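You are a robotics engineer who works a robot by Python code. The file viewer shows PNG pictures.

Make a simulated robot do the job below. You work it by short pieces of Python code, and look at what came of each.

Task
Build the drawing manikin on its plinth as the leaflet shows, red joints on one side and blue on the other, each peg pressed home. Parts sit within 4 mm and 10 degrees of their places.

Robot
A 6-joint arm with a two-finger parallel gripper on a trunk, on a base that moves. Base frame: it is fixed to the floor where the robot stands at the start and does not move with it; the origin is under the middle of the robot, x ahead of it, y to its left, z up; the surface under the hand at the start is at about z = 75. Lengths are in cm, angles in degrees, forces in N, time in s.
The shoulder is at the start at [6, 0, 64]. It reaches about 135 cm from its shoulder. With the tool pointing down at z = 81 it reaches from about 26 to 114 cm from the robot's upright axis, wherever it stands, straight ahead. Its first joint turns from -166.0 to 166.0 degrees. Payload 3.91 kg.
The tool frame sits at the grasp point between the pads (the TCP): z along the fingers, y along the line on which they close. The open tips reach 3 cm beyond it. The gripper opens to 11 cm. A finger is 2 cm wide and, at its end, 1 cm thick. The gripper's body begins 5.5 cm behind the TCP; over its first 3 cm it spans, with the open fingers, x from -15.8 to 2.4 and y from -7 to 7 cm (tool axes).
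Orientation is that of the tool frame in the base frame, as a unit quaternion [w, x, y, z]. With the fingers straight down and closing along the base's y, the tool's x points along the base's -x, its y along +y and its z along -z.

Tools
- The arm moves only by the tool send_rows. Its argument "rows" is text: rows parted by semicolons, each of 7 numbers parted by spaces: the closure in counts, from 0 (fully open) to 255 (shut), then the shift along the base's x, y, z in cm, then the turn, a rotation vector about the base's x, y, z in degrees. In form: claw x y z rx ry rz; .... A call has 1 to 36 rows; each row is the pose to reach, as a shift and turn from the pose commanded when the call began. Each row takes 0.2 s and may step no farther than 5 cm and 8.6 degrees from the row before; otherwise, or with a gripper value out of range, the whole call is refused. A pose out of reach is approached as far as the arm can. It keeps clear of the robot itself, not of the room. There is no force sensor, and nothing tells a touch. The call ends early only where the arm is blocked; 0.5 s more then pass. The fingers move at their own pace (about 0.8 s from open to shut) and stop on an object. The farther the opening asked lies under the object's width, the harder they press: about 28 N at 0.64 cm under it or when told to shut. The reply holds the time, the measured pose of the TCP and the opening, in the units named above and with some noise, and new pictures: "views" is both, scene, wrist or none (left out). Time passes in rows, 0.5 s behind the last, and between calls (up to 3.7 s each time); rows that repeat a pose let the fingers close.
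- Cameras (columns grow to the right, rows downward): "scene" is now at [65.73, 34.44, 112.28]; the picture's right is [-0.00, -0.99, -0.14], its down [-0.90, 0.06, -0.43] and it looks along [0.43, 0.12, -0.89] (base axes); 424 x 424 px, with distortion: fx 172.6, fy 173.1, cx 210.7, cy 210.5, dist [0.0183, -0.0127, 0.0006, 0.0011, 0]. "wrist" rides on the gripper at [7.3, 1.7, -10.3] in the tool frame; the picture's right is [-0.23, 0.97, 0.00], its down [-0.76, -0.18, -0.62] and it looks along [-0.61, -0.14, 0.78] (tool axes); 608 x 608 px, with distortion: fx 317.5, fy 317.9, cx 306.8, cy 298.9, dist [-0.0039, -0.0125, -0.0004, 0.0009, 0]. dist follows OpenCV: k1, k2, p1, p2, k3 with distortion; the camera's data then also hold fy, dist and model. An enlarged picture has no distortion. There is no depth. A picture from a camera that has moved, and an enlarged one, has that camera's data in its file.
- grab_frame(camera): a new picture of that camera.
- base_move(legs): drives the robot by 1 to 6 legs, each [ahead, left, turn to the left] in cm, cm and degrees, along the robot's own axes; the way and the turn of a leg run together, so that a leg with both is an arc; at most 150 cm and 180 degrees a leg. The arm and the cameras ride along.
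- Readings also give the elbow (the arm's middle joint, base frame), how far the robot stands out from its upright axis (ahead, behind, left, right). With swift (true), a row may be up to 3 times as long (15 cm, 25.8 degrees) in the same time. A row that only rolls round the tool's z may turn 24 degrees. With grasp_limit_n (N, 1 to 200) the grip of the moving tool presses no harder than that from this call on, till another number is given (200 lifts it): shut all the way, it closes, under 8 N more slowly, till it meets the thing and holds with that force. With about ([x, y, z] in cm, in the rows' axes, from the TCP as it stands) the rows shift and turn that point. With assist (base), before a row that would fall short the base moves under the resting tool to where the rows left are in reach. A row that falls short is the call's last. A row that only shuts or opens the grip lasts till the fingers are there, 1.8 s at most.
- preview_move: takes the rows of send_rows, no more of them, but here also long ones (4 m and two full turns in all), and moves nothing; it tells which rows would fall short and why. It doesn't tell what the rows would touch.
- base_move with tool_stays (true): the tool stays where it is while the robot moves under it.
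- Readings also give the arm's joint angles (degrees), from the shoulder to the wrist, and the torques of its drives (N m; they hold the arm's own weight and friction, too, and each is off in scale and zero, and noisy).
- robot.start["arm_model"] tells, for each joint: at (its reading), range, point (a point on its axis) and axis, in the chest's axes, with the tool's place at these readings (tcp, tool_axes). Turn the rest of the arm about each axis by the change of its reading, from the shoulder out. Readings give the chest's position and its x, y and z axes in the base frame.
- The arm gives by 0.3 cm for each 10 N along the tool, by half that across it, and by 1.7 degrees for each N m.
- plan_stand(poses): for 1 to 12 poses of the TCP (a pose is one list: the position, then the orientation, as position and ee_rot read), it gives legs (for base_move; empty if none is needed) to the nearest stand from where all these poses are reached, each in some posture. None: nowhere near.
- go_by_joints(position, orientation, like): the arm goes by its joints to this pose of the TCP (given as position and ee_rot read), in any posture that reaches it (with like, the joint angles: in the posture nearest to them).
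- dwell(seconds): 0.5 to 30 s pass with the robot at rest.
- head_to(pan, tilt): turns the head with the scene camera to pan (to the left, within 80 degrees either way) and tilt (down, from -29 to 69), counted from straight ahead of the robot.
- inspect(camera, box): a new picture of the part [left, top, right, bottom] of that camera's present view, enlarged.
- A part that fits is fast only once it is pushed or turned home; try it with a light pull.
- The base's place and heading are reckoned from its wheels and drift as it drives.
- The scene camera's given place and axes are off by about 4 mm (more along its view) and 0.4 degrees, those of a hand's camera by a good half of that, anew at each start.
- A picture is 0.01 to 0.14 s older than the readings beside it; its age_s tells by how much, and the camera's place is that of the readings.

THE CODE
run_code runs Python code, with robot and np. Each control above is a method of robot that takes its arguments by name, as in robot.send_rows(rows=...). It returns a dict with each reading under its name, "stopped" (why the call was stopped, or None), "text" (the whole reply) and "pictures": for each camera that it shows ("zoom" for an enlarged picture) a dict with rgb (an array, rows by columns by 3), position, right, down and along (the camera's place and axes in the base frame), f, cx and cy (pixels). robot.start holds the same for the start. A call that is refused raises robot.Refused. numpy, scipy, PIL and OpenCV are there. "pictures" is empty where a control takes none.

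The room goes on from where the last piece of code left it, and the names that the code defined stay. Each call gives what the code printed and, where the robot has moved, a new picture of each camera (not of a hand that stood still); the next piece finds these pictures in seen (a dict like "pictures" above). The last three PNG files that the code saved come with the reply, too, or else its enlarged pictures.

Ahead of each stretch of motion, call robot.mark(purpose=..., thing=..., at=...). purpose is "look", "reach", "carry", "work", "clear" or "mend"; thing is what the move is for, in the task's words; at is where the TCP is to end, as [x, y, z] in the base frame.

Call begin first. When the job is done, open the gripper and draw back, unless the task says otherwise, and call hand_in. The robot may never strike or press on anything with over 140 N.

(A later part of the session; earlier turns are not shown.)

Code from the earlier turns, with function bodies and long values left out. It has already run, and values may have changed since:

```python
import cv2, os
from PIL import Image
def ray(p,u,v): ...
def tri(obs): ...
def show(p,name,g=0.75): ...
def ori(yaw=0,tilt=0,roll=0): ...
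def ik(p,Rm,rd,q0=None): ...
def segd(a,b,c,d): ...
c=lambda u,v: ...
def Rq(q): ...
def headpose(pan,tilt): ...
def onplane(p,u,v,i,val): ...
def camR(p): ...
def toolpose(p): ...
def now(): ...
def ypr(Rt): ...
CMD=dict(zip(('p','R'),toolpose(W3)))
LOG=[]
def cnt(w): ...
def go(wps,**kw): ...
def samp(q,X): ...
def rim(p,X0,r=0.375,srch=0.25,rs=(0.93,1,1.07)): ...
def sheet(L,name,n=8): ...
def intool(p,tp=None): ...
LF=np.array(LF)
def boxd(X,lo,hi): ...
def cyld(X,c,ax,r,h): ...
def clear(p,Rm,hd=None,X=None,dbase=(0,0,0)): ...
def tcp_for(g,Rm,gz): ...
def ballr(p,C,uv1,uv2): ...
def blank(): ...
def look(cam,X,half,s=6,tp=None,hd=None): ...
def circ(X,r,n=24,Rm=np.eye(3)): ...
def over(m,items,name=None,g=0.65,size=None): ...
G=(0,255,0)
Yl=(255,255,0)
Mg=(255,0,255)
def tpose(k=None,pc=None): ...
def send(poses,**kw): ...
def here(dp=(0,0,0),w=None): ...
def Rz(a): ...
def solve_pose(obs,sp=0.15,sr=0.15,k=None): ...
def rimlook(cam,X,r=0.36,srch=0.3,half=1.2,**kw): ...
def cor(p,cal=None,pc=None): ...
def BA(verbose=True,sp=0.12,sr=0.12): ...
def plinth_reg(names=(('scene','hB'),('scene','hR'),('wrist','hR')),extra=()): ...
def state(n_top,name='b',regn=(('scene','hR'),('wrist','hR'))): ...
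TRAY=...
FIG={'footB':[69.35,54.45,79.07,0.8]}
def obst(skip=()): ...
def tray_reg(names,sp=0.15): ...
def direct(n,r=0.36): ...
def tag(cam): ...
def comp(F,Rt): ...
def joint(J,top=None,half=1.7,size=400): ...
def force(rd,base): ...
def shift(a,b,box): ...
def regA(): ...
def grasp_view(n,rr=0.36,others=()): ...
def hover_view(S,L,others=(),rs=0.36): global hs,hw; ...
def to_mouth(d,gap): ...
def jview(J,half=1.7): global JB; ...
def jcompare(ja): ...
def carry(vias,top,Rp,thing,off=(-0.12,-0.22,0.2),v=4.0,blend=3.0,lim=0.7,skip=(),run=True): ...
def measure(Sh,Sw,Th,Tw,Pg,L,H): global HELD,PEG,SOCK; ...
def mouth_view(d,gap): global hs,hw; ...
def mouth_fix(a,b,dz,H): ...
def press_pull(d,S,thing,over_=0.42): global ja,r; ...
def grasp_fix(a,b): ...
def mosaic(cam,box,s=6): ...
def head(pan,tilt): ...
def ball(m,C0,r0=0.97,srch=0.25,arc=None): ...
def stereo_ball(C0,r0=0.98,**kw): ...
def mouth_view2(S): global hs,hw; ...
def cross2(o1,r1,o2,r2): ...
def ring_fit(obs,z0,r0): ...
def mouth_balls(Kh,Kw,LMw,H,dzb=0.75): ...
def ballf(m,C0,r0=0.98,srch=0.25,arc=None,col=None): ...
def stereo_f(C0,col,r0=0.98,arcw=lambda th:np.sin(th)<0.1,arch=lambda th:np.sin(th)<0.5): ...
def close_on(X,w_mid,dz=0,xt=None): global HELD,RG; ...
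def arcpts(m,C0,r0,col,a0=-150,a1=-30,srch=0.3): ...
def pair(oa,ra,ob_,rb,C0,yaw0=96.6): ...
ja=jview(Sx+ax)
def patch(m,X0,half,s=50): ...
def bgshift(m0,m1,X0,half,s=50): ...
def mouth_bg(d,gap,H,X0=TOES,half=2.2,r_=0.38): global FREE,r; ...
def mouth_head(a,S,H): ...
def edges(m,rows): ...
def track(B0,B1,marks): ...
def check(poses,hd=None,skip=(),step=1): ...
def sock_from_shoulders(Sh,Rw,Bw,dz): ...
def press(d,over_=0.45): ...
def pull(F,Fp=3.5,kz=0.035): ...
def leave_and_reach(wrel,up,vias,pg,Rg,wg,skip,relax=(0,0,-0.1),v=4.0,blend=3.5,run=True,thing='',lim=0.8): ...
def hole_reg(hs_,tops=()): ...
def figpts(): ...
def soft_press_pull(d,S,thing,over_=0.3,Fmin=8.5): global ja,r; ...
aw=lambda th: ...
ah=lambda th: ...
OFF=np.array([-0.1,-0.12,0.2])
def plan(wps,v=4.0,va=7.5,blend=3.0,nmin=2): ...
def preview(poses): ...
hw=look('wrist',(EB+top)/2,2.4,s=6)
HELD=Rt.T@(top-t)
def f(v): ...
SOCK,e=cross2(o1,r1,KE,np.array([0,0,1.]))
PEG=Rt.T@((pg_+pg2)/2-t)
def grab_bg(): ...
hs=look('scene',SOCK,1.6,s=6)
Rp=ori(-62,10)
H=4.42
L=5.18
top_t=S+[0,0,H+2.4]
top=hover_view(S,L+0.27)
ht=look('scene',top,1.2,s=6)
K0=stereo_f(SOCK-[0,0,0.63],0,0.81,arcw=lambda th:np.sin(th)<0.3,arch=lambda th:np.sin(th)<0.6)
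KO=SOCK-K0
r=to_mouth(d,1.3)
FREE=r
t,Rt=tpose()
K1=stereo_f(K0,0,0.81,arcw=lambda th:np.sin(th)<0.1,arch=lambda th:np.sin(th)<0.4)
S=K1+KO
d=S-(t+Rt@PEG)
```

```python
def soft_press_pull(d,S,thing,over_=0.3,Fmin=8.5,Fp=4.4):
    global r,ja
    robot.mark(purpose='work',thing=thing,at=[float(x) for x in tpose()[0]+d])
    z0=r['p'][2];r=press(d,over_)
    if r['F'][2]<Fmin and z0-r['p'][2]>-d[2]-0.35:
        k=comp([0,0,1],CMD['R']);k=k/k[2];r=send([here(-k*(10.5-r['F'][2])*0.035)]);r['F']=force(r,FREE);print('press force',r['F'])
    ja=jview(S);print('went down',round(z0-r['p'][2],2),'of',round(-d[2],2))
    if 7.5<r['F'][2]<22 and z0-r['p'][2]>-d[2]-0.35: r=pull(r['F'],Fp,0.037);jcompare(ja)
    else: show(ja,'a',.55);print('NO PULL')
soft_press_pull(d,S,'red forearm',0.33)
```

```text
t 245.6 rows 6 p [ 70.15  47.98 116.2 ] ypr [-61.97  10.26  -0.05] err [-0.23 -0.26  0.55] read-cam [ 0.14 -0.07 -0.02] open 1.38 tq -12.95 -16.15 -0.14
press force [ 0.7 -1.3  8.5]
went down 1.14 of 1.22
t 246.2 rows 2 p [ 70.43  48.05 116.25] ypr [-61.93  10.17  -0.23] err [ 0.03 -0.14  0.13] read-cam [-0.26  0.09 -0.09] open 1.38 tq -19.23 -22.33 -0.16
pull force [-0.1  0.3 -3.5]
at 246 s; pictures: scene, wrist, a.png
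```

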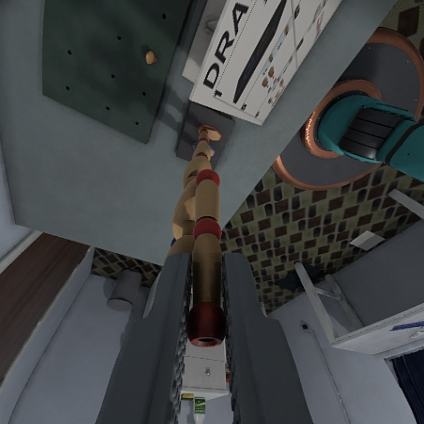

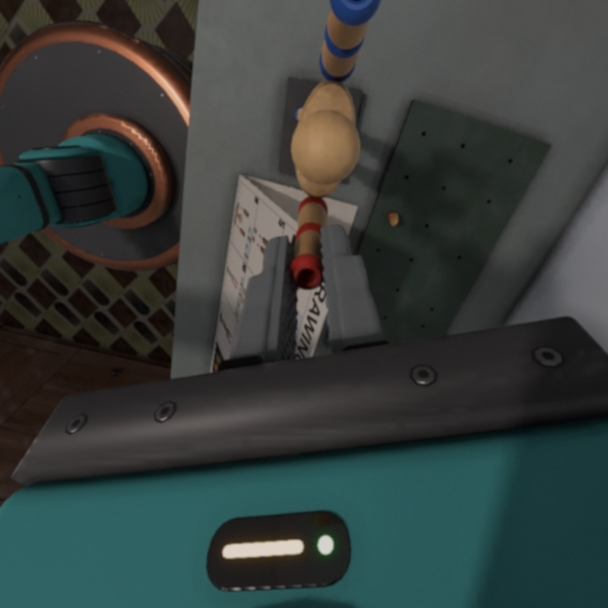

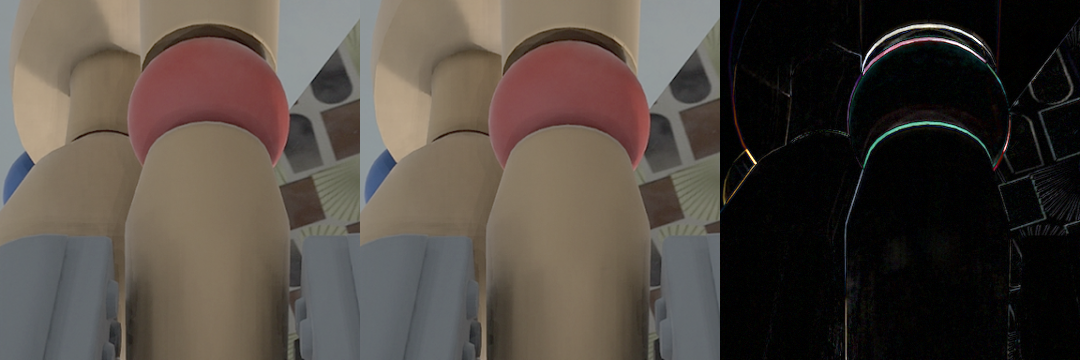

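```python
t,Rt=tpose();print('wrist socket R',t+Rt@HELD)
WR=np.array([70.17,48.42,116.05]);WB=np.array([69.12,56.88,116.05])
for n,c in (('handR',[83.47,44.33,78.3]),('handB',[83.66,20.25,78.3])):
    for yaw,tilt in ((0.5,10),(0.5,8),(0.5,6),(-89.5,0),(-89.5,10),(90.5,0),(90.5,10),(-15,8),(15,8)):
        Rm=ori(yaw,tilt);p=tcp_for(c,Rm,2.3)
        print(n,yaw,tilt,p.round(1),*clear(p,Rm))
for n,W in (('R',WR),('B',WB)):
    for yaw,tilt in ((6.7,10),(6.7,8),(6.7,6),(-83.3,10),(96.7,10),(-83.3,0),(96.7,0)):
        for gap in (0,2.2):
            Rm=ori(yaw,tilt);p=tcp_for(W+[0,0,2.02+gap],Rm,2.3);print(n,yaw,tilt,gap,p.round(1),*clear(p,Rm))
```

```text
wrist socket R [ 70.2   48.49 116.16]
handR 0.5 10 [83.9 44.3 80.6] {'fore': 1.3, 'wrist': 7.6, 'hand': 7.4, 'cam': 4.3, 'head': 12.8} [-12, 9, 0, 108, 2, 73, 11]
handR 0.5 8 [83.8 44.3 80.6] {'fore': 1.0, 'wrist': 6.8, 'hand': 7.1, 'cam': 4.0, 'head': 12.6} [-13, 8, 0, 109, 2, 71, 11]
handR 0.5 6 [83.7 44.3 80.6] {'fore': 0.8, 'wrist': 6.0, 'hand': 6.8, 'cam': 3.6, 'head': 12.4} [-13, 7, 0, 110, 1, 69, 11]
handR -89.5 0 [83.5 44.3 80.6] {'fore': -0.2, 'wrist': 3.7, 'hand': 5.4, 'cam': 13.2, 'head': 4.4} [-13, 5, 0, 112, 0, 62, 102]
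handR -89.5 10 [83.5 43.9 80.6] {'fore': -0.4, 'wrist': 3.6, 'hand': 3.9, 'cam': 11.5, 'head': 4.1} [-9, 5, 0, 113, 11, 61, 93]
handR 90.5 0 [83.5 44.3 80.6] {'fore': -0.2, 'wrist': 3.7, 'hand': 5.4, 'cam': 4.0, 'head': 11.2} [-13, 5, 0, 112, 0, 62, -78]
handR 90.5 10 [83.5 44.7 80.6] {'fore': 0.1, 'wrist': 4.7, 'hand': 6.1, 'cam': 4.7, 'head': 12.9} [-17, 6, 0, 111, -11, 65, -69]
handR -15 8 [83.8 44.2 80.6] {'fore': 1.0, 'wrist': 6.6, 'hand': 5.5, 'cam': 5.1, 'head': 11.4} [-12, 8, 0, 109, 4, 70, 25]
handR 15 8 [83.8 44.4 80.6] {'fore': 1.0, 'wrist': 6.8, 'hand': 8.7, 'cam': 3.4, 'head': 13.7} [-13, 8, 0, 109, 0, 71, -2]
handB 0.5 10 [84.1 20.3 80.6] {'fore': 1.3, 'wrist': 7.1, 'hand': 8.0, 'cam': 4.1, 'head': 13.7} [9, 8, 0, 109, -2, 73, -9]
handB 0.5 8 [84.  20.3 80.6] {'fore': 1.1, 'wrist': 6.3, 'hand': 7.7, 'cam': 3.8, 'head': 13.5} [9, 8, 0, 109, -1, 71, -9]
handB 0.5 6 [83.9 20.3 80.6] {'fore': 0.8, 'wrist': 5.4, 'hand': 7.4, 'cam': 3.5, 'head': 13.3} [9, 7, 0, 110, -1, 69, -10]
handB -89.5 0 [83.7 20.2 80.6] {'fore': -0.1, 'wrist': 3.0, 'hand': 6.4, 'cam': 10.3, 'head': 4.9} [10, 5, 0, 113, 0, 62, 79]
handB -89.5 10 [83.7 19.9 80.6] {'fore': -0.3, 'wrist': 2.4, 'hand': 5.2, 'cam': 10.5, 'head': 4.4} [14, 6, 0, 112, 11, 65, 71]
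handB 90.5 0 [83.7 20.2 80.6] {'fore': -0.1, 'wrist': 3.0, 'hand': 6.4, 'cam': 4.4, 'head': 7.3} [10, 5, 0, 113, 0, 62, -101]
handB 90.5 10 [83.7 20.6 80.6] {'fore': -0.4, 'wrist': 3.9, 'hand': 6.3, 'cam': 5.5, 'head': 5.9} [6, 4, 0, 114, -11, 61, -91]
handB -15 8 [84.  20.2 80.6] {'fore': 1.1, 'wrist': 6.0, 'hand': 6.4, 'cam': 4.4, 'head': 12.2} [10, 8, 0, 109, 1, 71, 4]
handB 15 8 [84.  20.3 80.6] {'fore': 1.1, 'wrist': 6.3, 'hand': 9.1, 'cam': 3.6, 'head': 14.6} [9, 7, 0, 110, -3, 70, -22]
R 6.7 10 0 [ 70.6  48.5 120.3] {'fore': 33.6, 'wrist': 33.4, 'hand': 23.9, 'cam': 29.9, 'head': 21.2} [-20, -4, 0, 80, 2, 113, 14]
R 6.7 10 2.2 [ 70.6  48.5 122.5] {'fore': 35.2, 'wrist': 35.6, 'hand': 26.1, 'cam': 32.0, 'head': 23.3} [-20, -3, 0, 77, 3, 116, 14]
R 6.7 8 0 [ 70.5  48.5 120.3] {'fore': 33.9, 'wrist': 33.6, 'hand': 24.1, 'cam': 29.8, 'head': 21.5} [-20, -4, 0, 81, 2, 112, 14]
R 6.7 8 2.2 [ 70.5  48.5 122.5] {'fore': 35.5, 'wrist': 35.8, 'hand': 26.3, 'cam': 31.9, 'head': 23.6} [-20, -4, 0, 77, 2, 114, 14]
R 6.7 6 0 [ 70.4  48.4 120.4] {'fore': 34.2, 'wrist': 33.7, 'hand': 24.2, 'cam': 29.8, 'head': 21.7} [-21, -5, 0, 81, 1, 110, 14]
R 6.7 6 2.2 [ 70.4  48.4 122.6] {'fore': 35.8, 'wrist': 35.9, 'hand': 26.4, 'cam': 31.8, 'head': 23.8} [-21, -4, 0, 78, 1, 112, 14]
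R -83.3 10 0 [ 70.2  48.  120.3] {'fore': 34.5, 'wrist': 32.6, 'hand': 24.0, 'cam': 29.7, 'head': 20.4} [-17, -8, 0, 84, 10, 102, 102]
R -83.3 10 2.2 [ 70.2  48.  122.5] {'fore': 36.3, 'wrist': 34.8, 'hand': 26.2, 'cam': 31.7, 'head': 22.6} [-17, -7, 0, 81, 10, 104, 103]
R 96.7 10 0 [ 70.1  48.8 120.3] {'fore': 35.0, 'wrist': 34.7, 'hand': 25.1, 'cam': 28.4, 'head': 24.6} [-26, -6, 0, 83, -10, 107, -74]
R 96.7 10 2.2 [ 70.1  48.8 122.5] {'fore': 36.6, 'wrist': 36.8, 'hand': 27.2, 'cam': 30.6, 'head': 26.5} [-26, -6, 0, 79, -10, 109, -74]
R -83.3 0 0 [ 70.2  48.4 120.4] {'fore': 34.9, 'wrist': 34.0, 'hand': 24.6, 'cam': 29.4, 'head': 21.9} [-21, -7, 0, 83, 0, 104, 104]
R -83.3 0 2.2 [ 70.2  48.4 122.6] {'fore': 36.6, 'wrist': 36.2, 'hand': 26.8, 'cam': 31.5, 'head': 24.1} [-21, -7, 0, 80, 0, 106, 104]
R 96.7 0 0 [ 70.2  48.4 120.4] {'fore': 34.9, 'wrist': 34.0, 'hand': 24.6, 'cam': 27.2, 'head': 25.4} [-21, -7, 0, 83, 0, 104, -76]
R 96.7 0 2.2 [ 70.2  48.4 122.6] {'fore': 36.6, 'wrist': 36.2, 'hand': 26.8, 'cam': 29.3, 'head': 27.3} [-21, -7, 0, 80, 0, 106, -76]
B 6.7 10 0 [ 69.5  56.9 120.3] {'fore': 34.4, 'wrist': 34.1, 'hand': 24.8, 'cam': 32.6, 'head': 23.3} [-29, -1, 0, 77, 4, 113, 23]
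B 6.7 10 2.2 [ 69.5  56.9 122.5] {'fore': 35.8, 'wrist': 36.3, 'hand': 26.9, 'cam': 34.5, 'head': 25.3} [-29, 0, 0, 74, 4, 115, 23]
B 6.7 8 0 [ 69.4  56.9 120.3] {'fore': 34.7, 'wrist': 34.3, 'hand': 24.9, 'cam': 32.6, 'head': 23.6} [-29, -2, 0, 78, 3, 111, 23]
B 6.7 8 2.2 [ 69.4  56.9 122.5] {'fore': 36.1, 'wrist': 36.4, 'hand': 27.0, 'cam': 34.5, 'head': 25.5} [-29, -1, 0, 75, 3, 114, 23]
B 6.7 6 0 [ 69.4  56.9 120.4] {'fore': 35.0, 'wrist': 34.4, 'hand': 25.0, 'cam': 32.5, 'head': 23.8} [-29, -3, 0, 79, 2, 109, 23]
B 6.7 6 2.2 [ 69.4  56.9 122.6] {'fore': 36.5, 'wrist': 36.6, 'hand': 27.1, 'cam': 34.4, 'head': 25.8} [-29, -2, 0, 75, 2, 112, 23]
B -83.3 10 0 [ 69.2  56.5 120.3] {'fore': 35.1, 'wrist': 33.0, 'hand': 25.8, 'cam': 33.2, 'head': 20.9} [-26, -6, 0, 82, 10, 100, 111]
B -83.3 10 2.2 [ 69.2  56.5 122.5] {'fore': 36.7, 'wrist': 35.1, 'hand': 27.9, 'cam': 35.1, 'head': 23.1} [-26, -5, 0, 79, 10, 103, 112]
B 96.7 10 0 [ 69.1  57.3 120.3] {'fore': 36.3, 'wrist': 36.3, 'hand': 27.7, 'cam': 29.4, 'head': 29.7} [-34, -3, 0, 79, -9, 108, -65]
B 96.7 10 2.2 [ 69.1  57.3 122.5] {'fore': 37.6, 'wrist': 38.4, 'hand': 29.7, 'cam': 31.5, 'head': 31.5} [-34, -2, 0, 76, -10, 110, -65]
B -83.3 0 0 [ 69.1  56.9 120.4] {'fore': 35.9, 'wrist': 34.8, 'hand': 26.8, 'cam': 33.6, 'head': 22.6} [-31, -5, 0, 81, 0, 104, 114]
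B -83.3 0 2.2 [ 69.1  56.9 122.6] {'fore': 37.4, 'wrist': 36.9, 'hand': 28.8, 'cam': 35.4, 'head': 24.7} [-31, -4, 0, 77, 0, 106, 114]
B 96.7 0 0 [ 69.1  56.9 120.4] {'fore': 35.9, 'wrist': 34.8, 'hand': 26.8, 'cam': 27.7, 'head': 29.4} [-31, -5, 0, 81, 0, 104, -66]
B 96.7 0 2.2 [ 69.1  56.9 122.6] {'fore': 37.4, 'wrist': 36.9, 'hand': 28.8, 'cam': 29.9, 'head': 31.3} [-31, -4, 0, 77, 0, 106, -66]
at 246 s; pictures: none, as the robot has not moved
```

```python
L_=[(clear(l['p'],l['R'])[0]['fore'],i,l['p'].round(1)) for i,l in enumerate(LOG) if l['p'][0]>80 and l['p'][2]<90]
print(sorted(L_,key=lambda x:x[0])[:6])
print(LF[LF[:,2]>100.5].min(0),LF[LF[:,2]>100.5].max(0))
HR=np.array([83.47,44.33,78.3]);HB=np.array([83.66,20.25,78.3])
Rg=ori(0.5,9);pg=tcp_for(HR,Rg,2.25);print(pg)
vias=[(np.array([82,45.5,117.]),ori(-35,10),3.4),(pg+[1.3,0,16],ori(-4,10),3.6),(pg+[0.2,0,5],Rg,3.6)]
_=leave_and_reach(3.0,(0.3,-0.7,5.5),vias,pg-OFF,Rg,3.6,skip=('handR',),relax=(0,0,-0.1),run=False,blend=5)
FIG['foreR']=[70.17,48.42,116.1,0.75]
_=leave_and_reach(3.0,(0.3,-0.7,5.5),vias,pg-OFF,Rg,3.6,skip=('handR',),relax=(0,0,-0.1),run=False,blend=5)
```

```text
[(1.4, 76, array([84.4, 38.5, 79.4])), (1.6, 36, array([84.4, 26.3, 79.6])), (1.6, 37, array([84.4, 26.6, 79.7])), (1.6, 75, array([84.3, 38.4, 79.7])), (1.8, 100, array([89.7, 55.5, 80.7])), (1.9, 101, array([89.8, 55.5, 80.8]))]
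[ 73.76   2.   100.73] [ 74.15  44.   101.4 ]
[83.82 44.33 80.52]
min clear (value,row): {'fore': (1.0, 16), 'wrist': (7.3, 16), 'hand': (7.3, 16), 'cam': (1.2, 13), 'head': (12.8, 16), 'head/parts': (11.3, 0), 'finger/parts': (2.7, 0), 'j5 room': (8, 4), 'j6 room': (92, 0)}
 arm/figure {'fore': (2.2, 15), 'wrist': (8.8, 16), 'hand': (9.6, 15), 'cam': (4.0, 15)}
min clear (value,row): {'fore': (1.0, 16), 'wrist': (7.3, 16), 'hand': (7.3, 16), 'cam': (1.2, 13), 'head': (12.8, 16), 'head/parts': (7.8, 0), 'finger/parts': (0.7, 0), 'j5 room': (8, 4), 'j6 room': (92, 0)}
 arm/figure {'fore': (2.2, 15), 'wrist': (8.8, 16), 'hand': (7.2, 0), 'cam': (4.0, 15)}
at 246 s; pictures: none, as the robot has not moved
```

```python
FIG.pop('foreR')
vias=[(np.array([83,45.2,116.]),ori(-33,10),3.4),(pg+[2.8,0,10],ori(0.5,10),3.6),(pg+[0.6,0,3.5],Rg,3.6)]
r=leave_and_reach(3.0,(0.3,-0.7,5.5),vias,pg-OFF,Rg,3.6,skip=('handR',),relax=(0,0,-0.1),blend=5,thing='red hand',lim=0.9)
FIG['foreR']=[70.17,48.42,116.1,0.75]
print(r['stopped'],force(r,r))
gs=look('scene',HR,2.6,s=5);gw=look('wrist',HR,2.6,s=6)
def ell(c,a,b,yaw=0.5,n=28):
    th=np.linspace(0,2*np.pi,n,endpoint=False);return np.array(c)+(Rz(yaw)@np.c_[b*np.cos(th),a*np.sin(th),0*th].T).T
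it=[(ell(HR,0.87,0.52),G),(circ([HR[0],HR[1],76.28],0.62),Yl),(np.array([[HR[0],HR[1],79.85]]),Mg)]
over(gs,it,'a',g=.55);_=over(gw,it,'b');print(gs['rgb'].shape,gw['rgb'].shape)
```

```text
min clear (value,row): {'fore': (1.0, 16), 'wrist': (7.3, 16), 'hand': (7.3, 16), 'cam': (2.6, 13), 'head': (12.8, 16), 'head/parts': (11.3, 0), 'finger/parts': (2.7, 0), 'j5 room': (8, 4), 'j6 room': (92, 0)}
 arm/figure {'fore': (2.2, 15), 'wrist': (8.8, 16), 'hand': (9.8, 15), 'cam': (4.0, 16)}
t 251.0 rows 19 p [83.71 44.48 80.53] ypr [0.32 9.01 0.24] err [-0.22  0.02  0.2 ] read-cam [ 0.   -0.13 -0.01] open 3.47 tq -32.76 -20.02 -0.1
None [0. 0. 0.]
(605, 610, 3) (690, 690, 3)
at 251 s; pictures: scene, wrist, a.png, b.png
```

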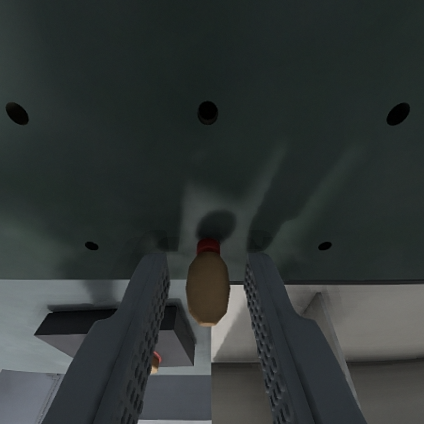

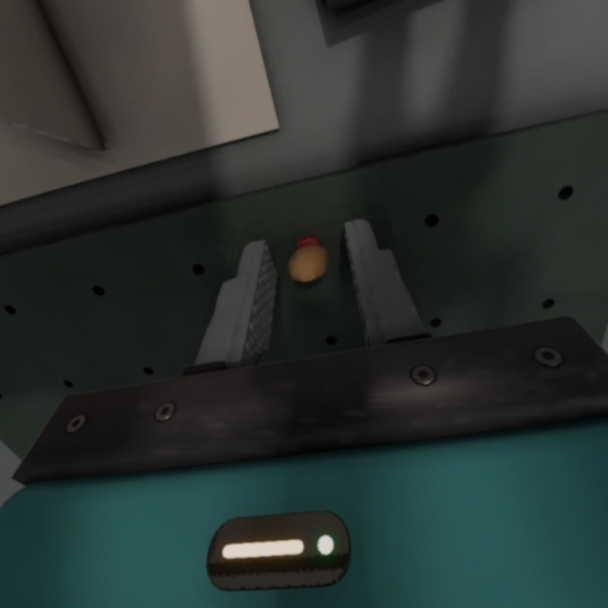

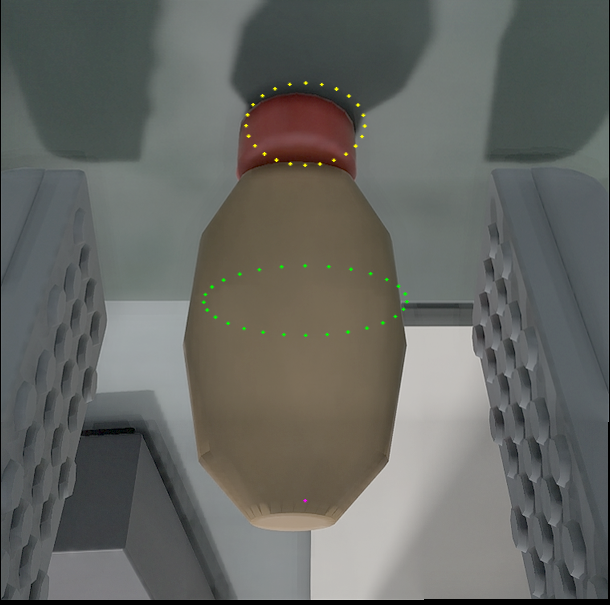

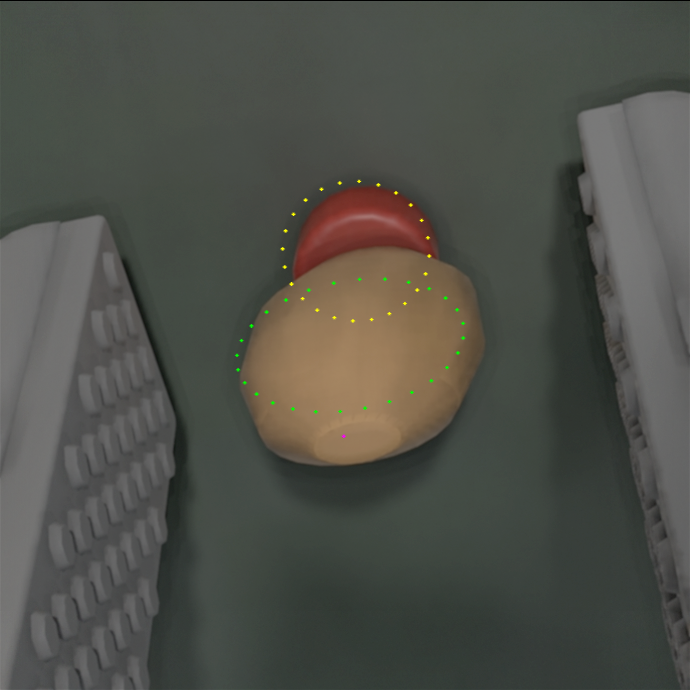

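```python
t,Rt=tpose()
X,e=tri([(cor(gs),293,521),(cor(gw),357,439)]);print('top',X,e,Rt.T@(X-t))
A,e=tri([(cor(gs),184,344),(cor(gw),240,378)]);B,e2=tri([(cor(gs),406,344),(cor(gw),485,340)]);print(A,e,B,e2,(A+B)/2,np.linalg.norm(A-B),Rt.T@((A+B)/2-t))
for u in ((184,344),(406,344),(198,461),(391,461),(201,233),(391,233)):
    o,dv=ray(cor(gs),*u);s=(X[0]-o[0])/dv[0];print(u,o+s*dv-X)
# rectified view of the top from the wrist camera
g=np.linspace(-0.6,0.6,480);XX,YY=np.meshgrid(g,g,indexing='ij')
im=samp(cor(gw),np.stack([X[0]-XX,X[1]-YY,np.full_like(XX,X[2])],-1));im=np.clip((im-im.mean())*4+128,0,255).astype(np.uint8)
cv2.line(im,(0,240),(480,240),(0,255,0),1);cv2.line(im,(240,0),(240,480),(0,255,0),1);Image.fromarray(im).save('a.png')
```

```text
top [83.45 44.42 79.98] [0.01, 0.01] [ 0.16 -0.05  0.58]
[83.45 44.44 78.86] [0.88, 0.88] [83.57 44.44 78.71] [0.92, 0.92] [83.51 44.44 78.78] 0.18877247676873082 [-0.08 -0.04  1.75]
(184, 344) [ 0.   0.9 -1.3]
(406, 344) [ 0.   -0.93 -1.3 ]
(198, 461) [ 0.    0.69 -0.39]
(391, 461) [ 0.   -0.73 -0.4 ]
(201, 233) [ 0.    0.87 -2.38]
(391, 233) [ 0.   -0.89 -2.38]
at 251 s; pictures: a.png
```

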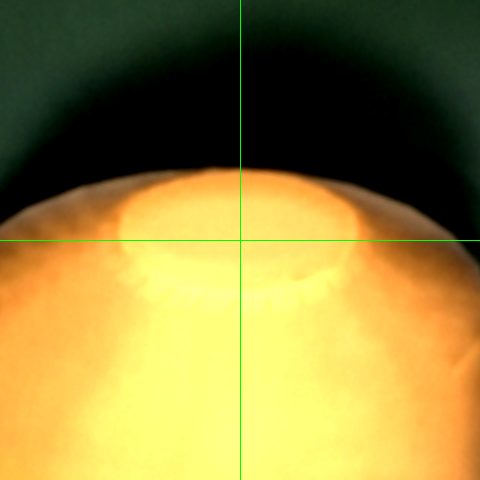

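```python
for c in ([83.52,38.33,76.28],[83.42,50.33,76.28],[89.45,44.38,76.28]):
    try:
        m1,u1,r1,v1=rimlook('scene',np.array(c),r=0.33,srch=0.3);m2,u2,r2,v2=rimlook('wrist',np.array(c),r=0.33,srch=0.3)
        print(c,tri([(cor(m1),*u1),(cor(m2),*u2)]),r1,r2)
    except Exception as e: print(c,e)
X=X+[0.02,0,0]
r=close_on(X,2.5,-0.1,xt=0.25);print(r['opening'],HELD);TRAY.pop('handR')
t,Rt=tpose();top=t+Rt@HELD
gs=look('scene',top-[0,0,1.6],2.6,s=5);gw=look('wrist',top-[0,0,1.6],2.6,s=6)
it=[(ell(top-[0,0,1.3],0.91,0.52),G),(ell(top,0.3,0.16),Mg)]
over(gs,it,'a',g=.55);_=over(gw,it,'b')
```

```text
[83.52, 38.33, 76.28] (array([83.5 , 38.42, 76.4 ]), [0.0, 0.0]) 0.33233882152768374 0.32790297020217307
[83.42, 50.33, 76.28] (array([83.43, 50.43, 76.38]), [0.02, 0.02]) 0.33248189584950766 0.3278192432570314
[89.45, 44.38, 76.28] (array([89.52, 44.44, 76.34]), [0.01, 0.01]) 0.2748339139468415 0.327761952297926
t 251.6 rows 2 p [83.88 44.3  80.43] ypr [0.38 9.2  0.32] err [-0.15 -0.1   0.22] read-cam [-0.08  0.06  0.08] open 1.67 tq -30.23 -20.29 -0.65
1.67 [0.27 0.   0.48]
at 252 s; pictures: scene, wrist, a.png, b.png
```

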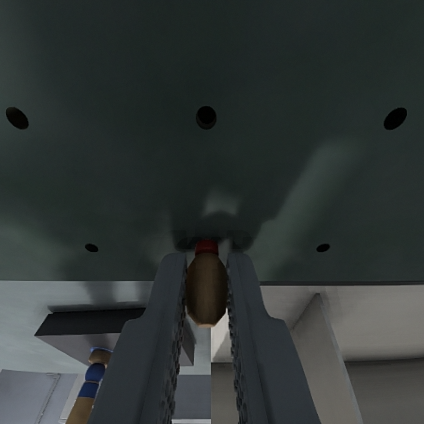

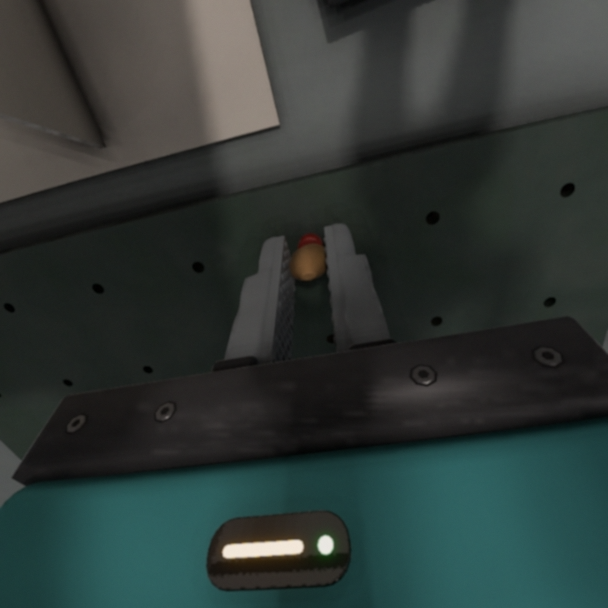

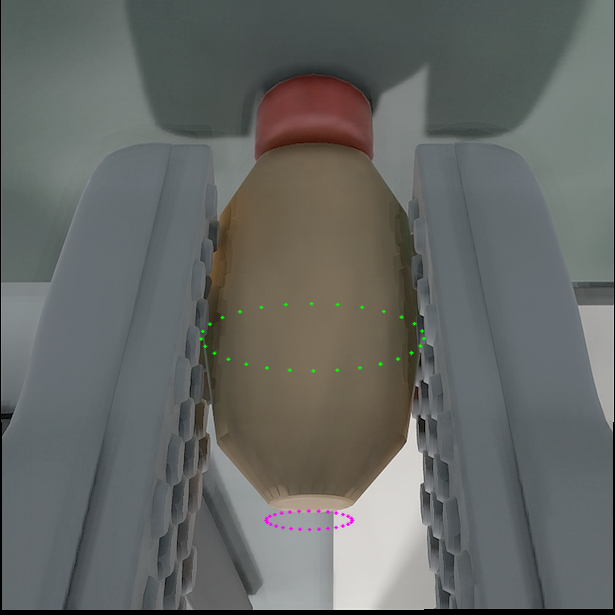

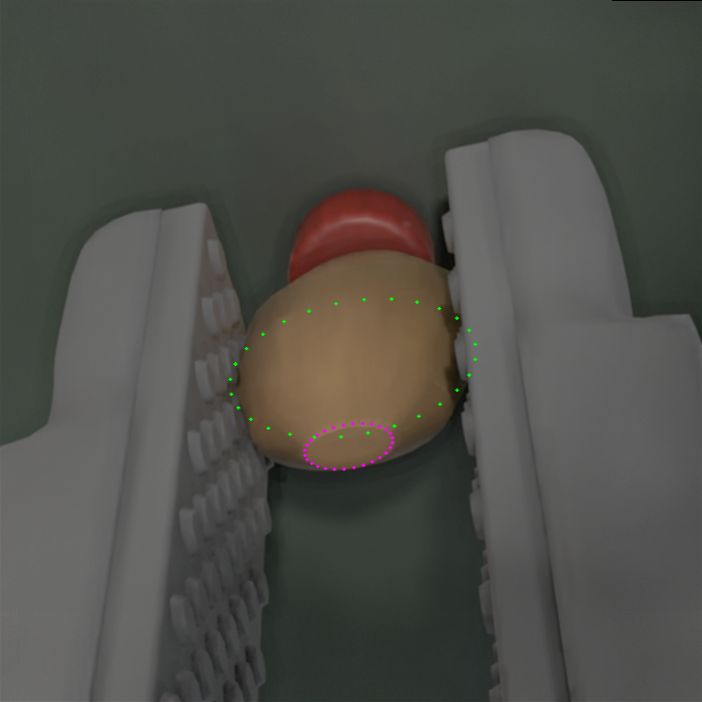

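```python
H=3.59;L=4.35
k1=1;top,e=tri([(cor(gs),311,502),(cor(gw),350,446)]);HELD=Rt.T@(top-t);print(HELD,e)
S=WR+[0,0,0.05];Rp=ori(6.7,8.7);top_t=S+[0,0,H+1.9];off=np.array((-0.08,-0.12,0.2))
pp_=top_t-Rp@HELD-off
cv_=[(CMD['p']+[0.1,0,3.5],None),(CMD['p']+[3,0.2,11],None),(np.array([83,46,116.]),ori(4,8)),(('rel',[4.5,-0.6,1.0]),ori(6.7,6.5))]
vv=[(pp_+np.array(p[1]) if isinstance(p,tuple) else p,Rm,None) for p,Rm in cv_]
rows=plan(vv+[(pp_,Rp,None)],v=4,blend=5)
for p,Rm,w in rows[-7:]: print((p+Rm@HELD+off-[0,0,L+0.27]-S).round(2),np.round(ypr(Rm),1),clear(p+off,Rm)[1])
preview(rows)
carry(cv_,top_t,Rp,'red hand',off=off,blend=5,run=False)
```

```text
[ 0.21 -0.01  0.57] [0.01, 0.01]
[12.84 -2.71 -8.12] [3.6 8.1 0. ] [-14, 5, 0, 78, 1, 105, 10]
[11.51 -2.34 -5.08] [4.2 7.8 0. ] [-15, 4, 0, 75, 1, 108, 11]
[ 9.45 -1.82 -2.46] [5.  7.4 0. ] [-16, 3, 0, 74, 1, 110, 11]
[ 6.85 -1.17 -0.17] [5.9 6.9 0. ] [-17, 1, 0, 73, 1, 112, 11]
[ 4.04 -0.57  1.43] [6.6 6.9 0. ] [-19, 0, 0, 74, 1, 113, 12]
[ 1.21 -0.16  1.13] [6.7 8.1 0. ] [-20, -3, 0, 77, 2, 114, 14]
[0.   0.   0.87] [6.7 8.7 0. ] [-20, -4, 0, 78, 2, 114, 14]
16 every row is in reach
min clear (value,row): {'fore': (2.3, 0), 'wrist': (7.4, 0), 'hand': (7.7, 0), 'cam': (2.4, 1), 'head': (13.2, 0), 'head/parts': (11.2, 15), 'finger/parts': (2.9, 15), 'j5 room': (1, 15), 'j6 room': (158, 15)}
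 arm/figure {'fore': (2.3, 0), 'wrist': (9.3, 0), 'hand': (9.7, 0), 'cam': (4.1, 0)}
at 252 s; pictures: scene, wrist
```

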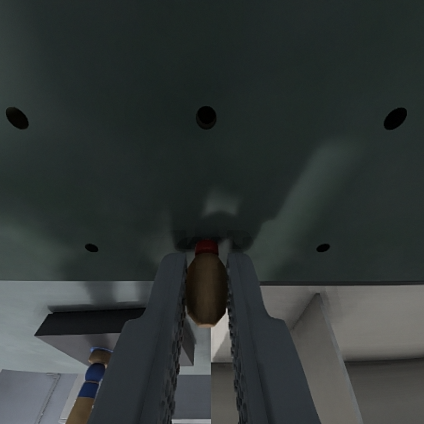

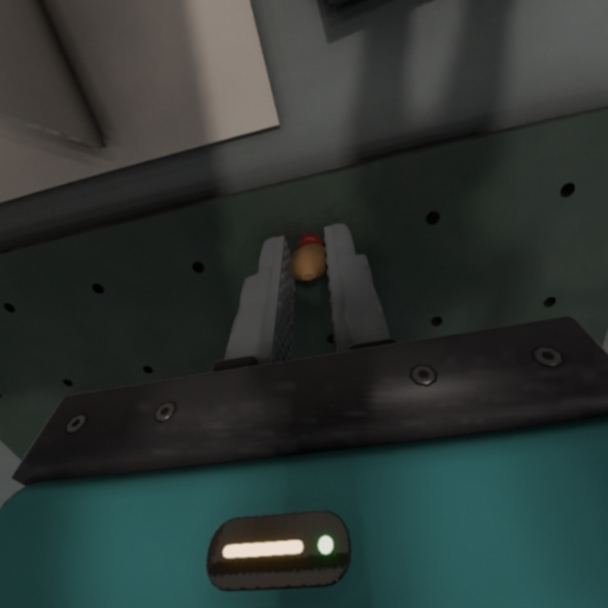

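```python
cv_=[(CMD['p']+[0.1,0,3.5],None),(CMD['p']+[3,0.2,11],None),(np.array([83.5,46,117.]),ori(4,8)),(('rel',[5.5,-0.7,1.0]),ori(6.7,6.5))]
r=carry(cv_,top_t,Rp,'red hand',off=off,blend=5);FREE=r;print(r['stopped'],r['joint angles'])
top=hover_view(S,L+0.27)
ht=look('scene',top,1.2,s=6);_=over(ht,[(ell(top,0.3,0.16,6.7),G)],'c',g=.55);print(hs['rgb'].shape,hw['rgb'].shape,ht['rgb'].shape)
```

```text
min clear (value,row): {'fore': (2.4, 0), 'wrist': (7.4, 0), 'hand': (7.7, 0), 'cam': (2.4, 1), 'head': (13.2, 0), 'head/parts': (11.2, 15), 'finger/parts': (2.9, 15), 'j5 room': (1, 15), 'j6 room': (158, 15)}
 arm/figure {'fore': (2.3, 0), 'wrist': (9.3, 0), 'hand': (9.7, 0), 'cam': (4.1, 0)}
t 255.2 rows 16 p [ 70.48  48.59 122.11] ypr [6.79 8.61 0.02] err [-0.06  0.01  0.19] read-cam [-0.11  0.04 -0.09] open 1.67 tq -19.05 -20.04 -0.02
None [-20.5, -3.6, 0.0, 78.0, 2.2, 113.6, 14.3]
(408, 408, 3) (750, 750, 3) (414, 408, 3)
at 255 s; pictures: scene, wrist, a.png, b.png, c.png
```

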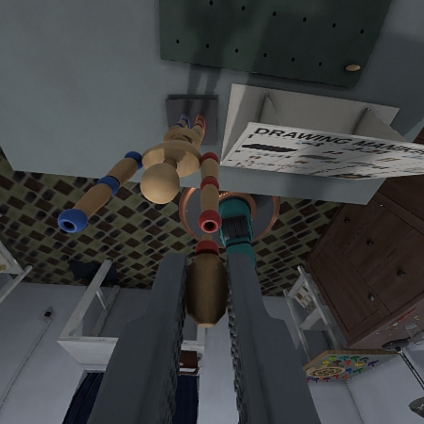

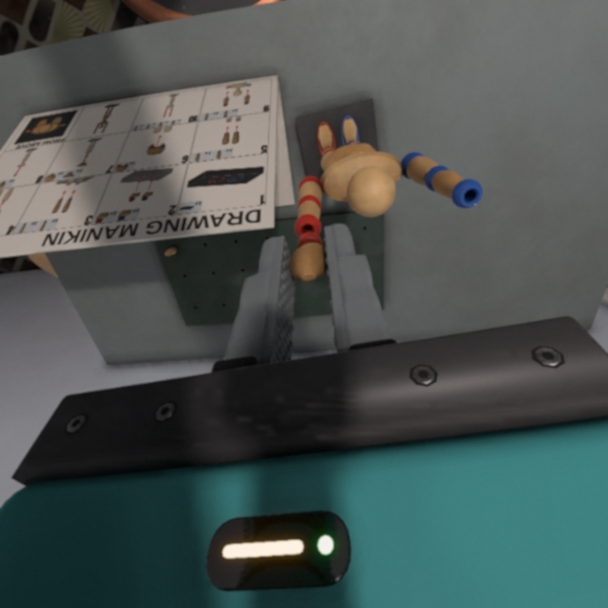

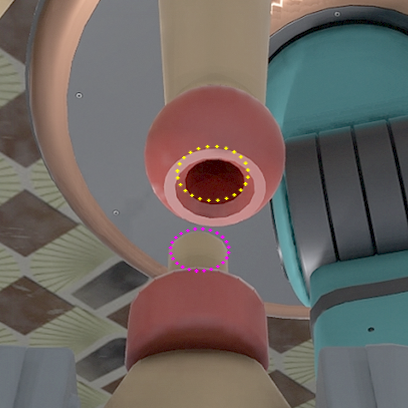

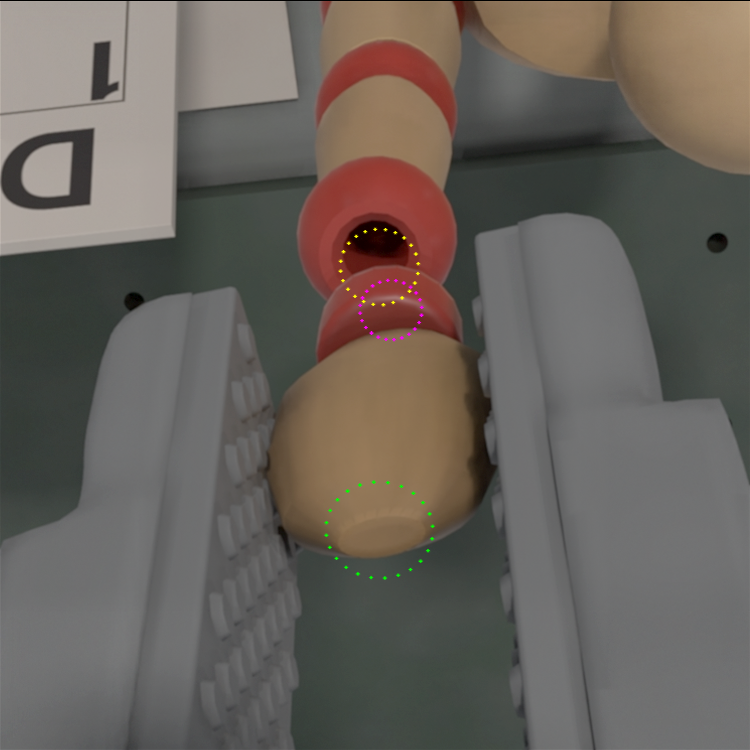

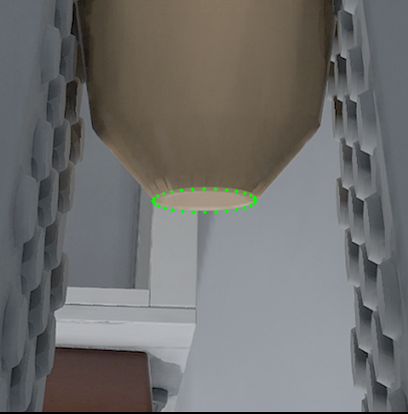

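```python
d=measure((215,188),(375,256),(205,200),(380,535),(199,258),L,H)
K0=stereo_f(SOCK-[0,0,0.52],0,0.72,arcw=lambda th:np.sin(th)<0.3,arch=lambda th:np.sin(th)<0.6);print(K0-SOCK)
t,Rt=tpose();top=t+Rt@HELD;peg=t+Rt@PEG;ax=(peg-top)/L
it=[(circ(SOCK,0.38),Yl),(circ(top+ax*H,0.6),G),(circ(top+ax*(H-0.55),0.6),G),(circ(peg,0.27),Mg)]
Image.fromarray(np.hstack([over(hs,it,g=.55,size=500),over(hw,it,size=500)])).save('a.png')
```

```text
socket [ 70.04  48.39 116.17] [0.01, 0.01] top [ 70.22  48.55 121.59] [0.0, 0.0] held [ 0.18 -0.01  0.55] lean [-0.13  0.01 -4.35] d [-0.1  -0.15 -1.83]
ball [ 70.03  48.39 115.6 ] [0.01, 0.01] 63 56
[-0.01  0.   -0.57]
at 255 s; pictures: a.png
```

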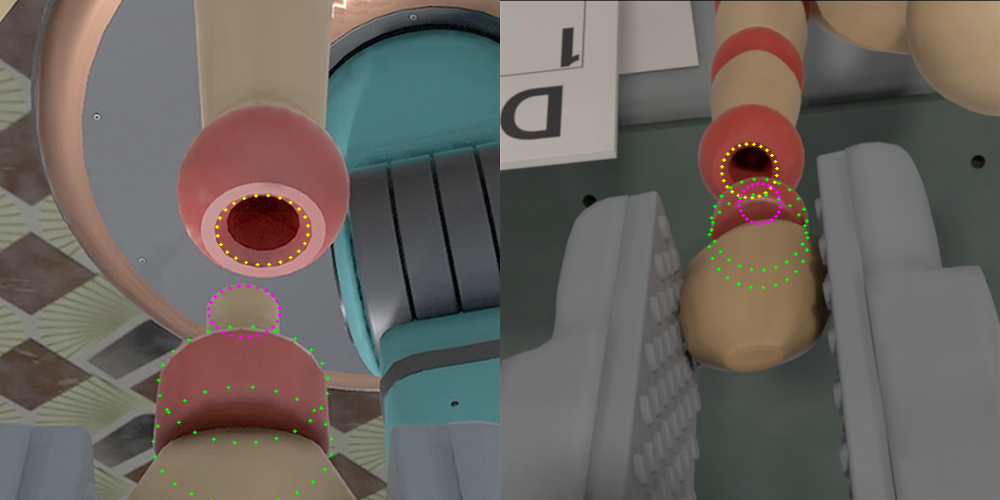

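```python
KO=SOCK-K0
z=d[2]+1.3
r=send([here([d[0]*.7,d[1]*.7,z*.5]),here([d[0],d[1],z])]);FREE=r
t,Rt=tpose();K1=stereo_f(K0,0,0.72,arcw=lambda th:np.sin(th)<0.1,arch=lambda th:np.sin(th)<0.4);S=K1+KO
d=S-(t+Rt@PEG);d[2]=S[2]+H-(t+Rt@HELD)[2];print(S,d);mouth_view2(S)
```

```text
t 256.0 rows 2 p [ 70.32  48.35 121.52] ypr [6.82 8.52 0.02] err [-0.11 -0.07  0.13] read-cam [-0.05  0.09  0.04] open 1.67 tq -20.1 -19.84 -0.08
ball [ 69.99  48.29 115.5 ] [0.01, 0.01] 67 62
[ 70.    48.29 116.07] [ 0.   -0.02 -1.34]
at 256 s; pictures: scene, wrist, a.png
```

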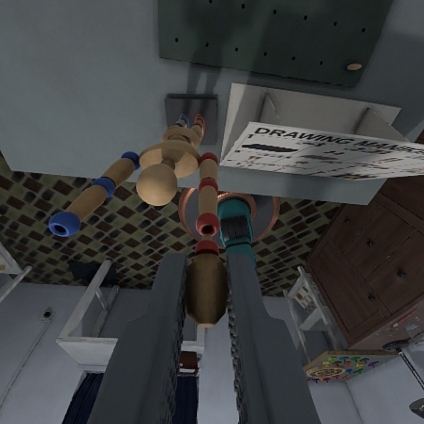

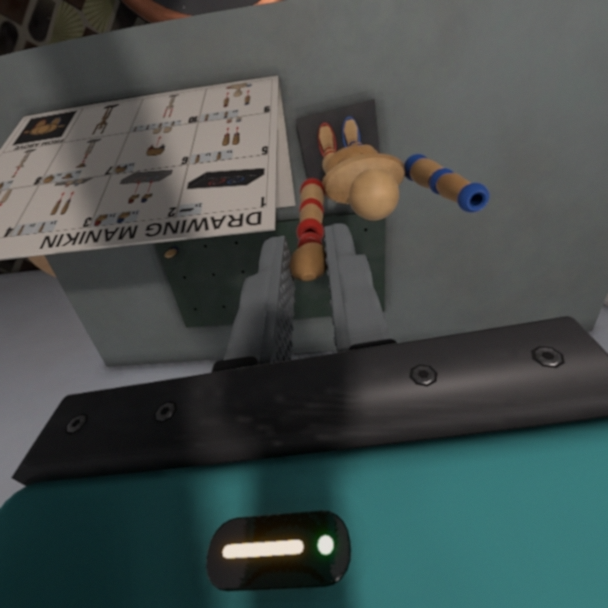

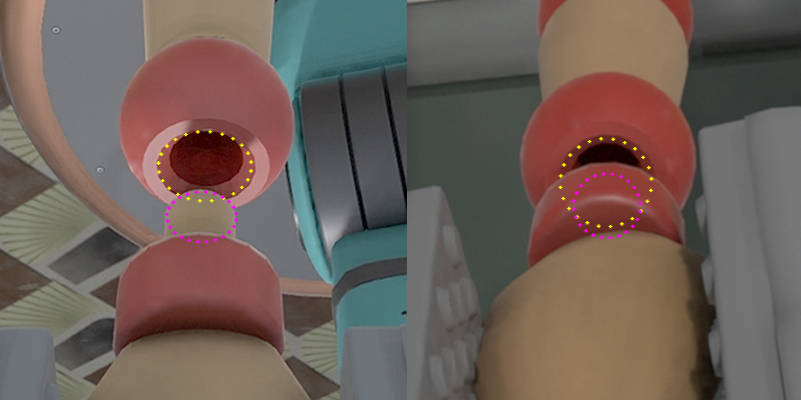

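```python
soft_press_pull(d,S,'red hand',0.33)
```

```text
t 257.1 rows 5 p [ 70.25  48.4  120.27] ypr [6.71 8.32 0.14] err [-0.16 -0.01  0.55] read-cam [ 0.04 -0.31 -0.06] open 1.67 tq -15.73 -16.45 -0.24
press force [ 0.5 -1.1  7.4]
t 257.5 rows 1 p [ 70.27  48.42 120.26] ypr [6.71 8.29 0.12] err [-0.14  0.02  0.65] read-cam [ 0.03 -0.29 -0.06] open 1.67 tq -14.44 -14.71 -0.34
press force [ 0.5 -0.8 10.8]
went down 1.26 of 1.34
t 258.1 rows 2 p [ 70.48  48.29 120.31] ypr [6.82 8.41 0.01] err [ 0.03 -0.11  0.14] read-cam [-0.11 -0.01  0.01] open 1.67 tq -20.26 -20.87 0.11
pull force [ 0.3  0.1 -1.6]
at 258 s; pictures: scene, wrist, a.png
```

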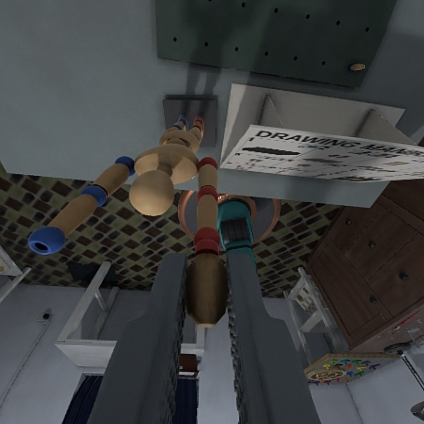

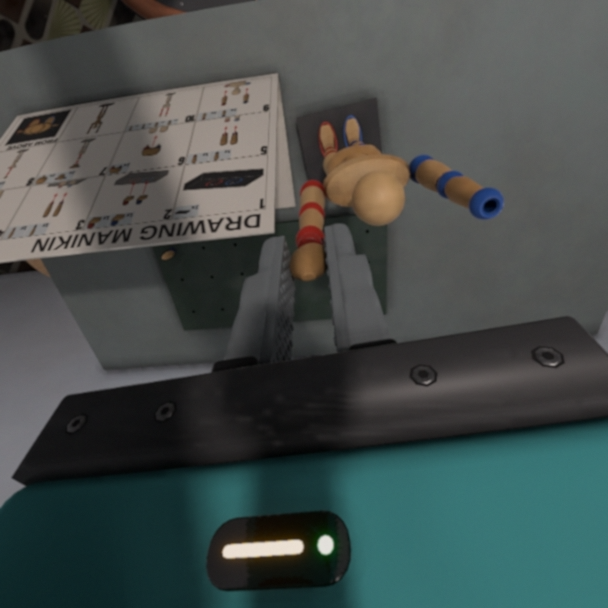

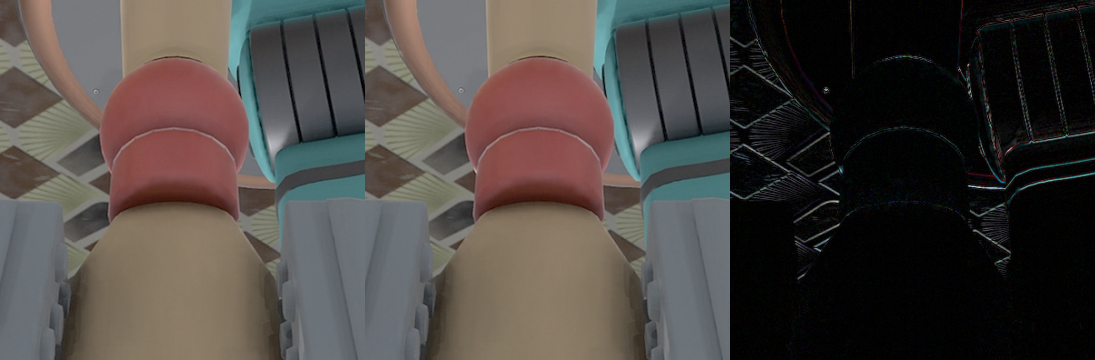

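```python
r=pull(r['F'],4.2,0.038);jcompare(ja)
```

```text
t 258.3 rows 1 p [ 70.43  48.28 120.33] ypr [6.85 8.42 0.  ] err [-0.02 -0.13  0.06] read-cam [-0.1  -0.01  0.01] open 1.67 tq -22.61 -22.64 0.28
pull force [ 0.3  0.9 -5.5]
at 258 s; pictures: scene, wrist, a.png
```

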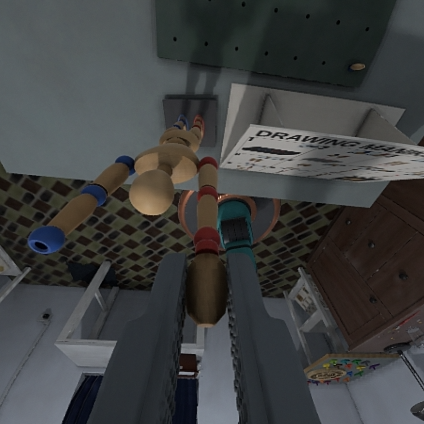

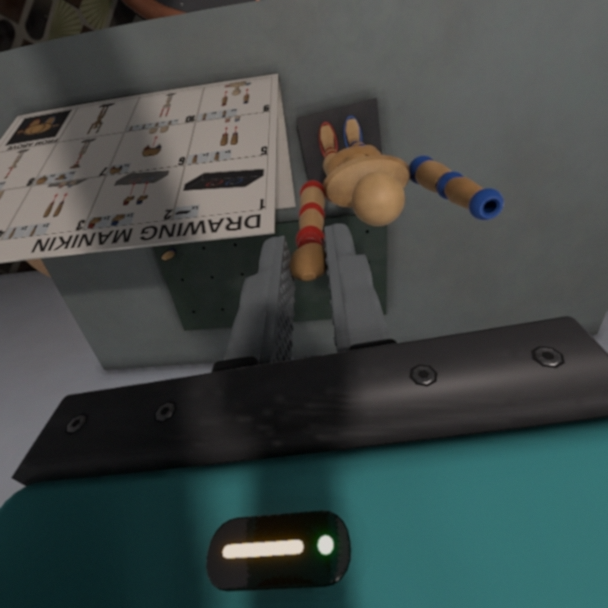

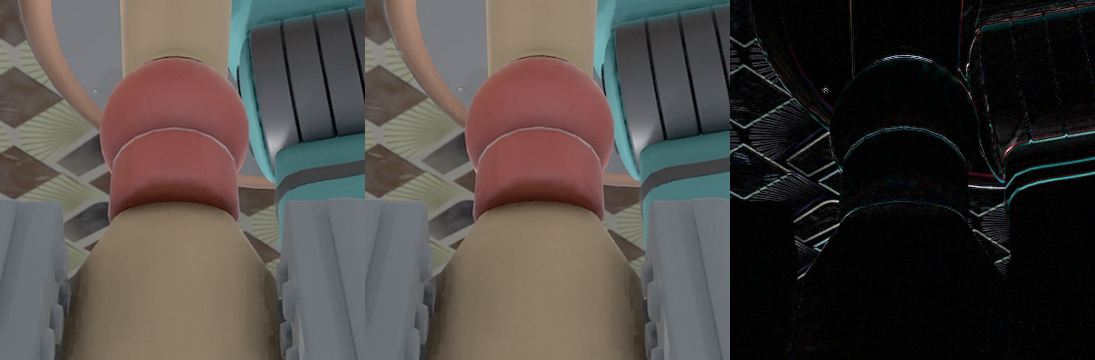

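```python
t,Rt=tpose();print('red hand top',t+Rt@HELD)
KB=stereo_f(WB-[0,0,0.57],2,0.72,arcw=lambda th:th>-1,arch=lambda th:th>-1)
KR=stereo_f(S-[0,0,0.57],0,0.72,arcw=lambda th:np.sin(th)<-0.1,arch=lambda th:np.sin(th)<0.3)
print(KB-KR,np.degrees(np.arctan2(*(KB-KR)[[1,0]])))
Rg=ori(0.5,9);pg=tcp_for(HB+[0,0,0.0],Rg,2.25)+[0.08,-0.03,0];print(pg)
vias=[(np.array([83,38,115.]),ori(3,8),3.5),(pg+[2.8,0.5,10],ori(0.5,10),3.6),(pg+[0.6,0,3.5],Rg,3.6)]
_=leave_and_reach(3.3,(4.5,0.5,1.0),vias,pg-OFF,Rg,3.6,skip=('handB',),relax=(0,0,-0.15),blend=5,run=False);blank()
```

```text
red hand top [ 70.18  48.24 119.81]
ball [ 69.15  56.85 115.57] [0.01, 0.01] 56 63
ball [ 70.12  48.26 115.6 ] [0.01, 0.01] 44 55
[-0.97  8.59 -0.02] 96.44496513078528
[84.09 20.22 80.52]
min clear (value,row): {'fore': (1.1, 17), 'wrist': (6.9, 17), 'hand': (8.0, 17), 'cam': (2.4, 14), 'head': (13.7, 17), 'head/parts': (10.9, 0), 'finger/parts': (1.9, 0), 'j5 room': (2, 1), 'j6 room': (158, 0)}
 arm/figure {'fore': (15.0, 7), 'wrist': (17.0, 7), 'hand': (9.8, 3), 'cam': (11.0, 4)}
at 258 s; pictures: x.png
```

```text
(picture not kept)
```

```python
WB=KB+[0,0,0.57];WR=KR+[0,0,0.57]
r=leave_and_reach(3.3,(4.8,0.55,1.0),vias,pg-OFF,Rg,3.6,skip=('handB',),relax=(0,0,-0.15),blend=5,thing='blue hand',lim=0.9)
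FIG['handR']=[70.15,48.27,119.8,0.92]
print(r['stopped'])
gs=look('scene',HB,2.6,s=5);gw=look('wrist',HB,2.6,s=6)
it=[(ell(HB+[0,0,0.3],0.91,0.52),G),(np.array([[HB[0],HB[1],79.9]]),Mg)]
over(gs,it,'a',g=.55);_=over(gw,it,'b');print(gs['rgb'].shape,gw['rgb'].shape)
```

```text
min clear (value,row): {'fore': (1.1, 17), 'wrist': (6.9, 17), 'hand': (8.0, 17), 'cam': (2.4, 14), 'head': (13.7, 17), 'head/parts': (10.9, 0), 'finger/parts': (1.8, 0), 'j5 room': (2, 1), 'j6 room': (158, 0)}
 arm/figure {'fore': (15.0, 7), 'wrist': (17.0, 7), 'hand': (9.9, 3), 'cam': (11.0, 4)}
t 263.9 rows 20 p [84.05 20.14 80.61] ypr [0.63 9.02 0.31] err [-0.14 -0.21  0.29] read-cam [-0.01  0.03 -0.03] open 3.55 tq -33.19 -19.42 -0.07
None
(595, 590, 3) (690, 690, 3)
at 264 s; pictures: scene, wrist, a.png, b.png
```

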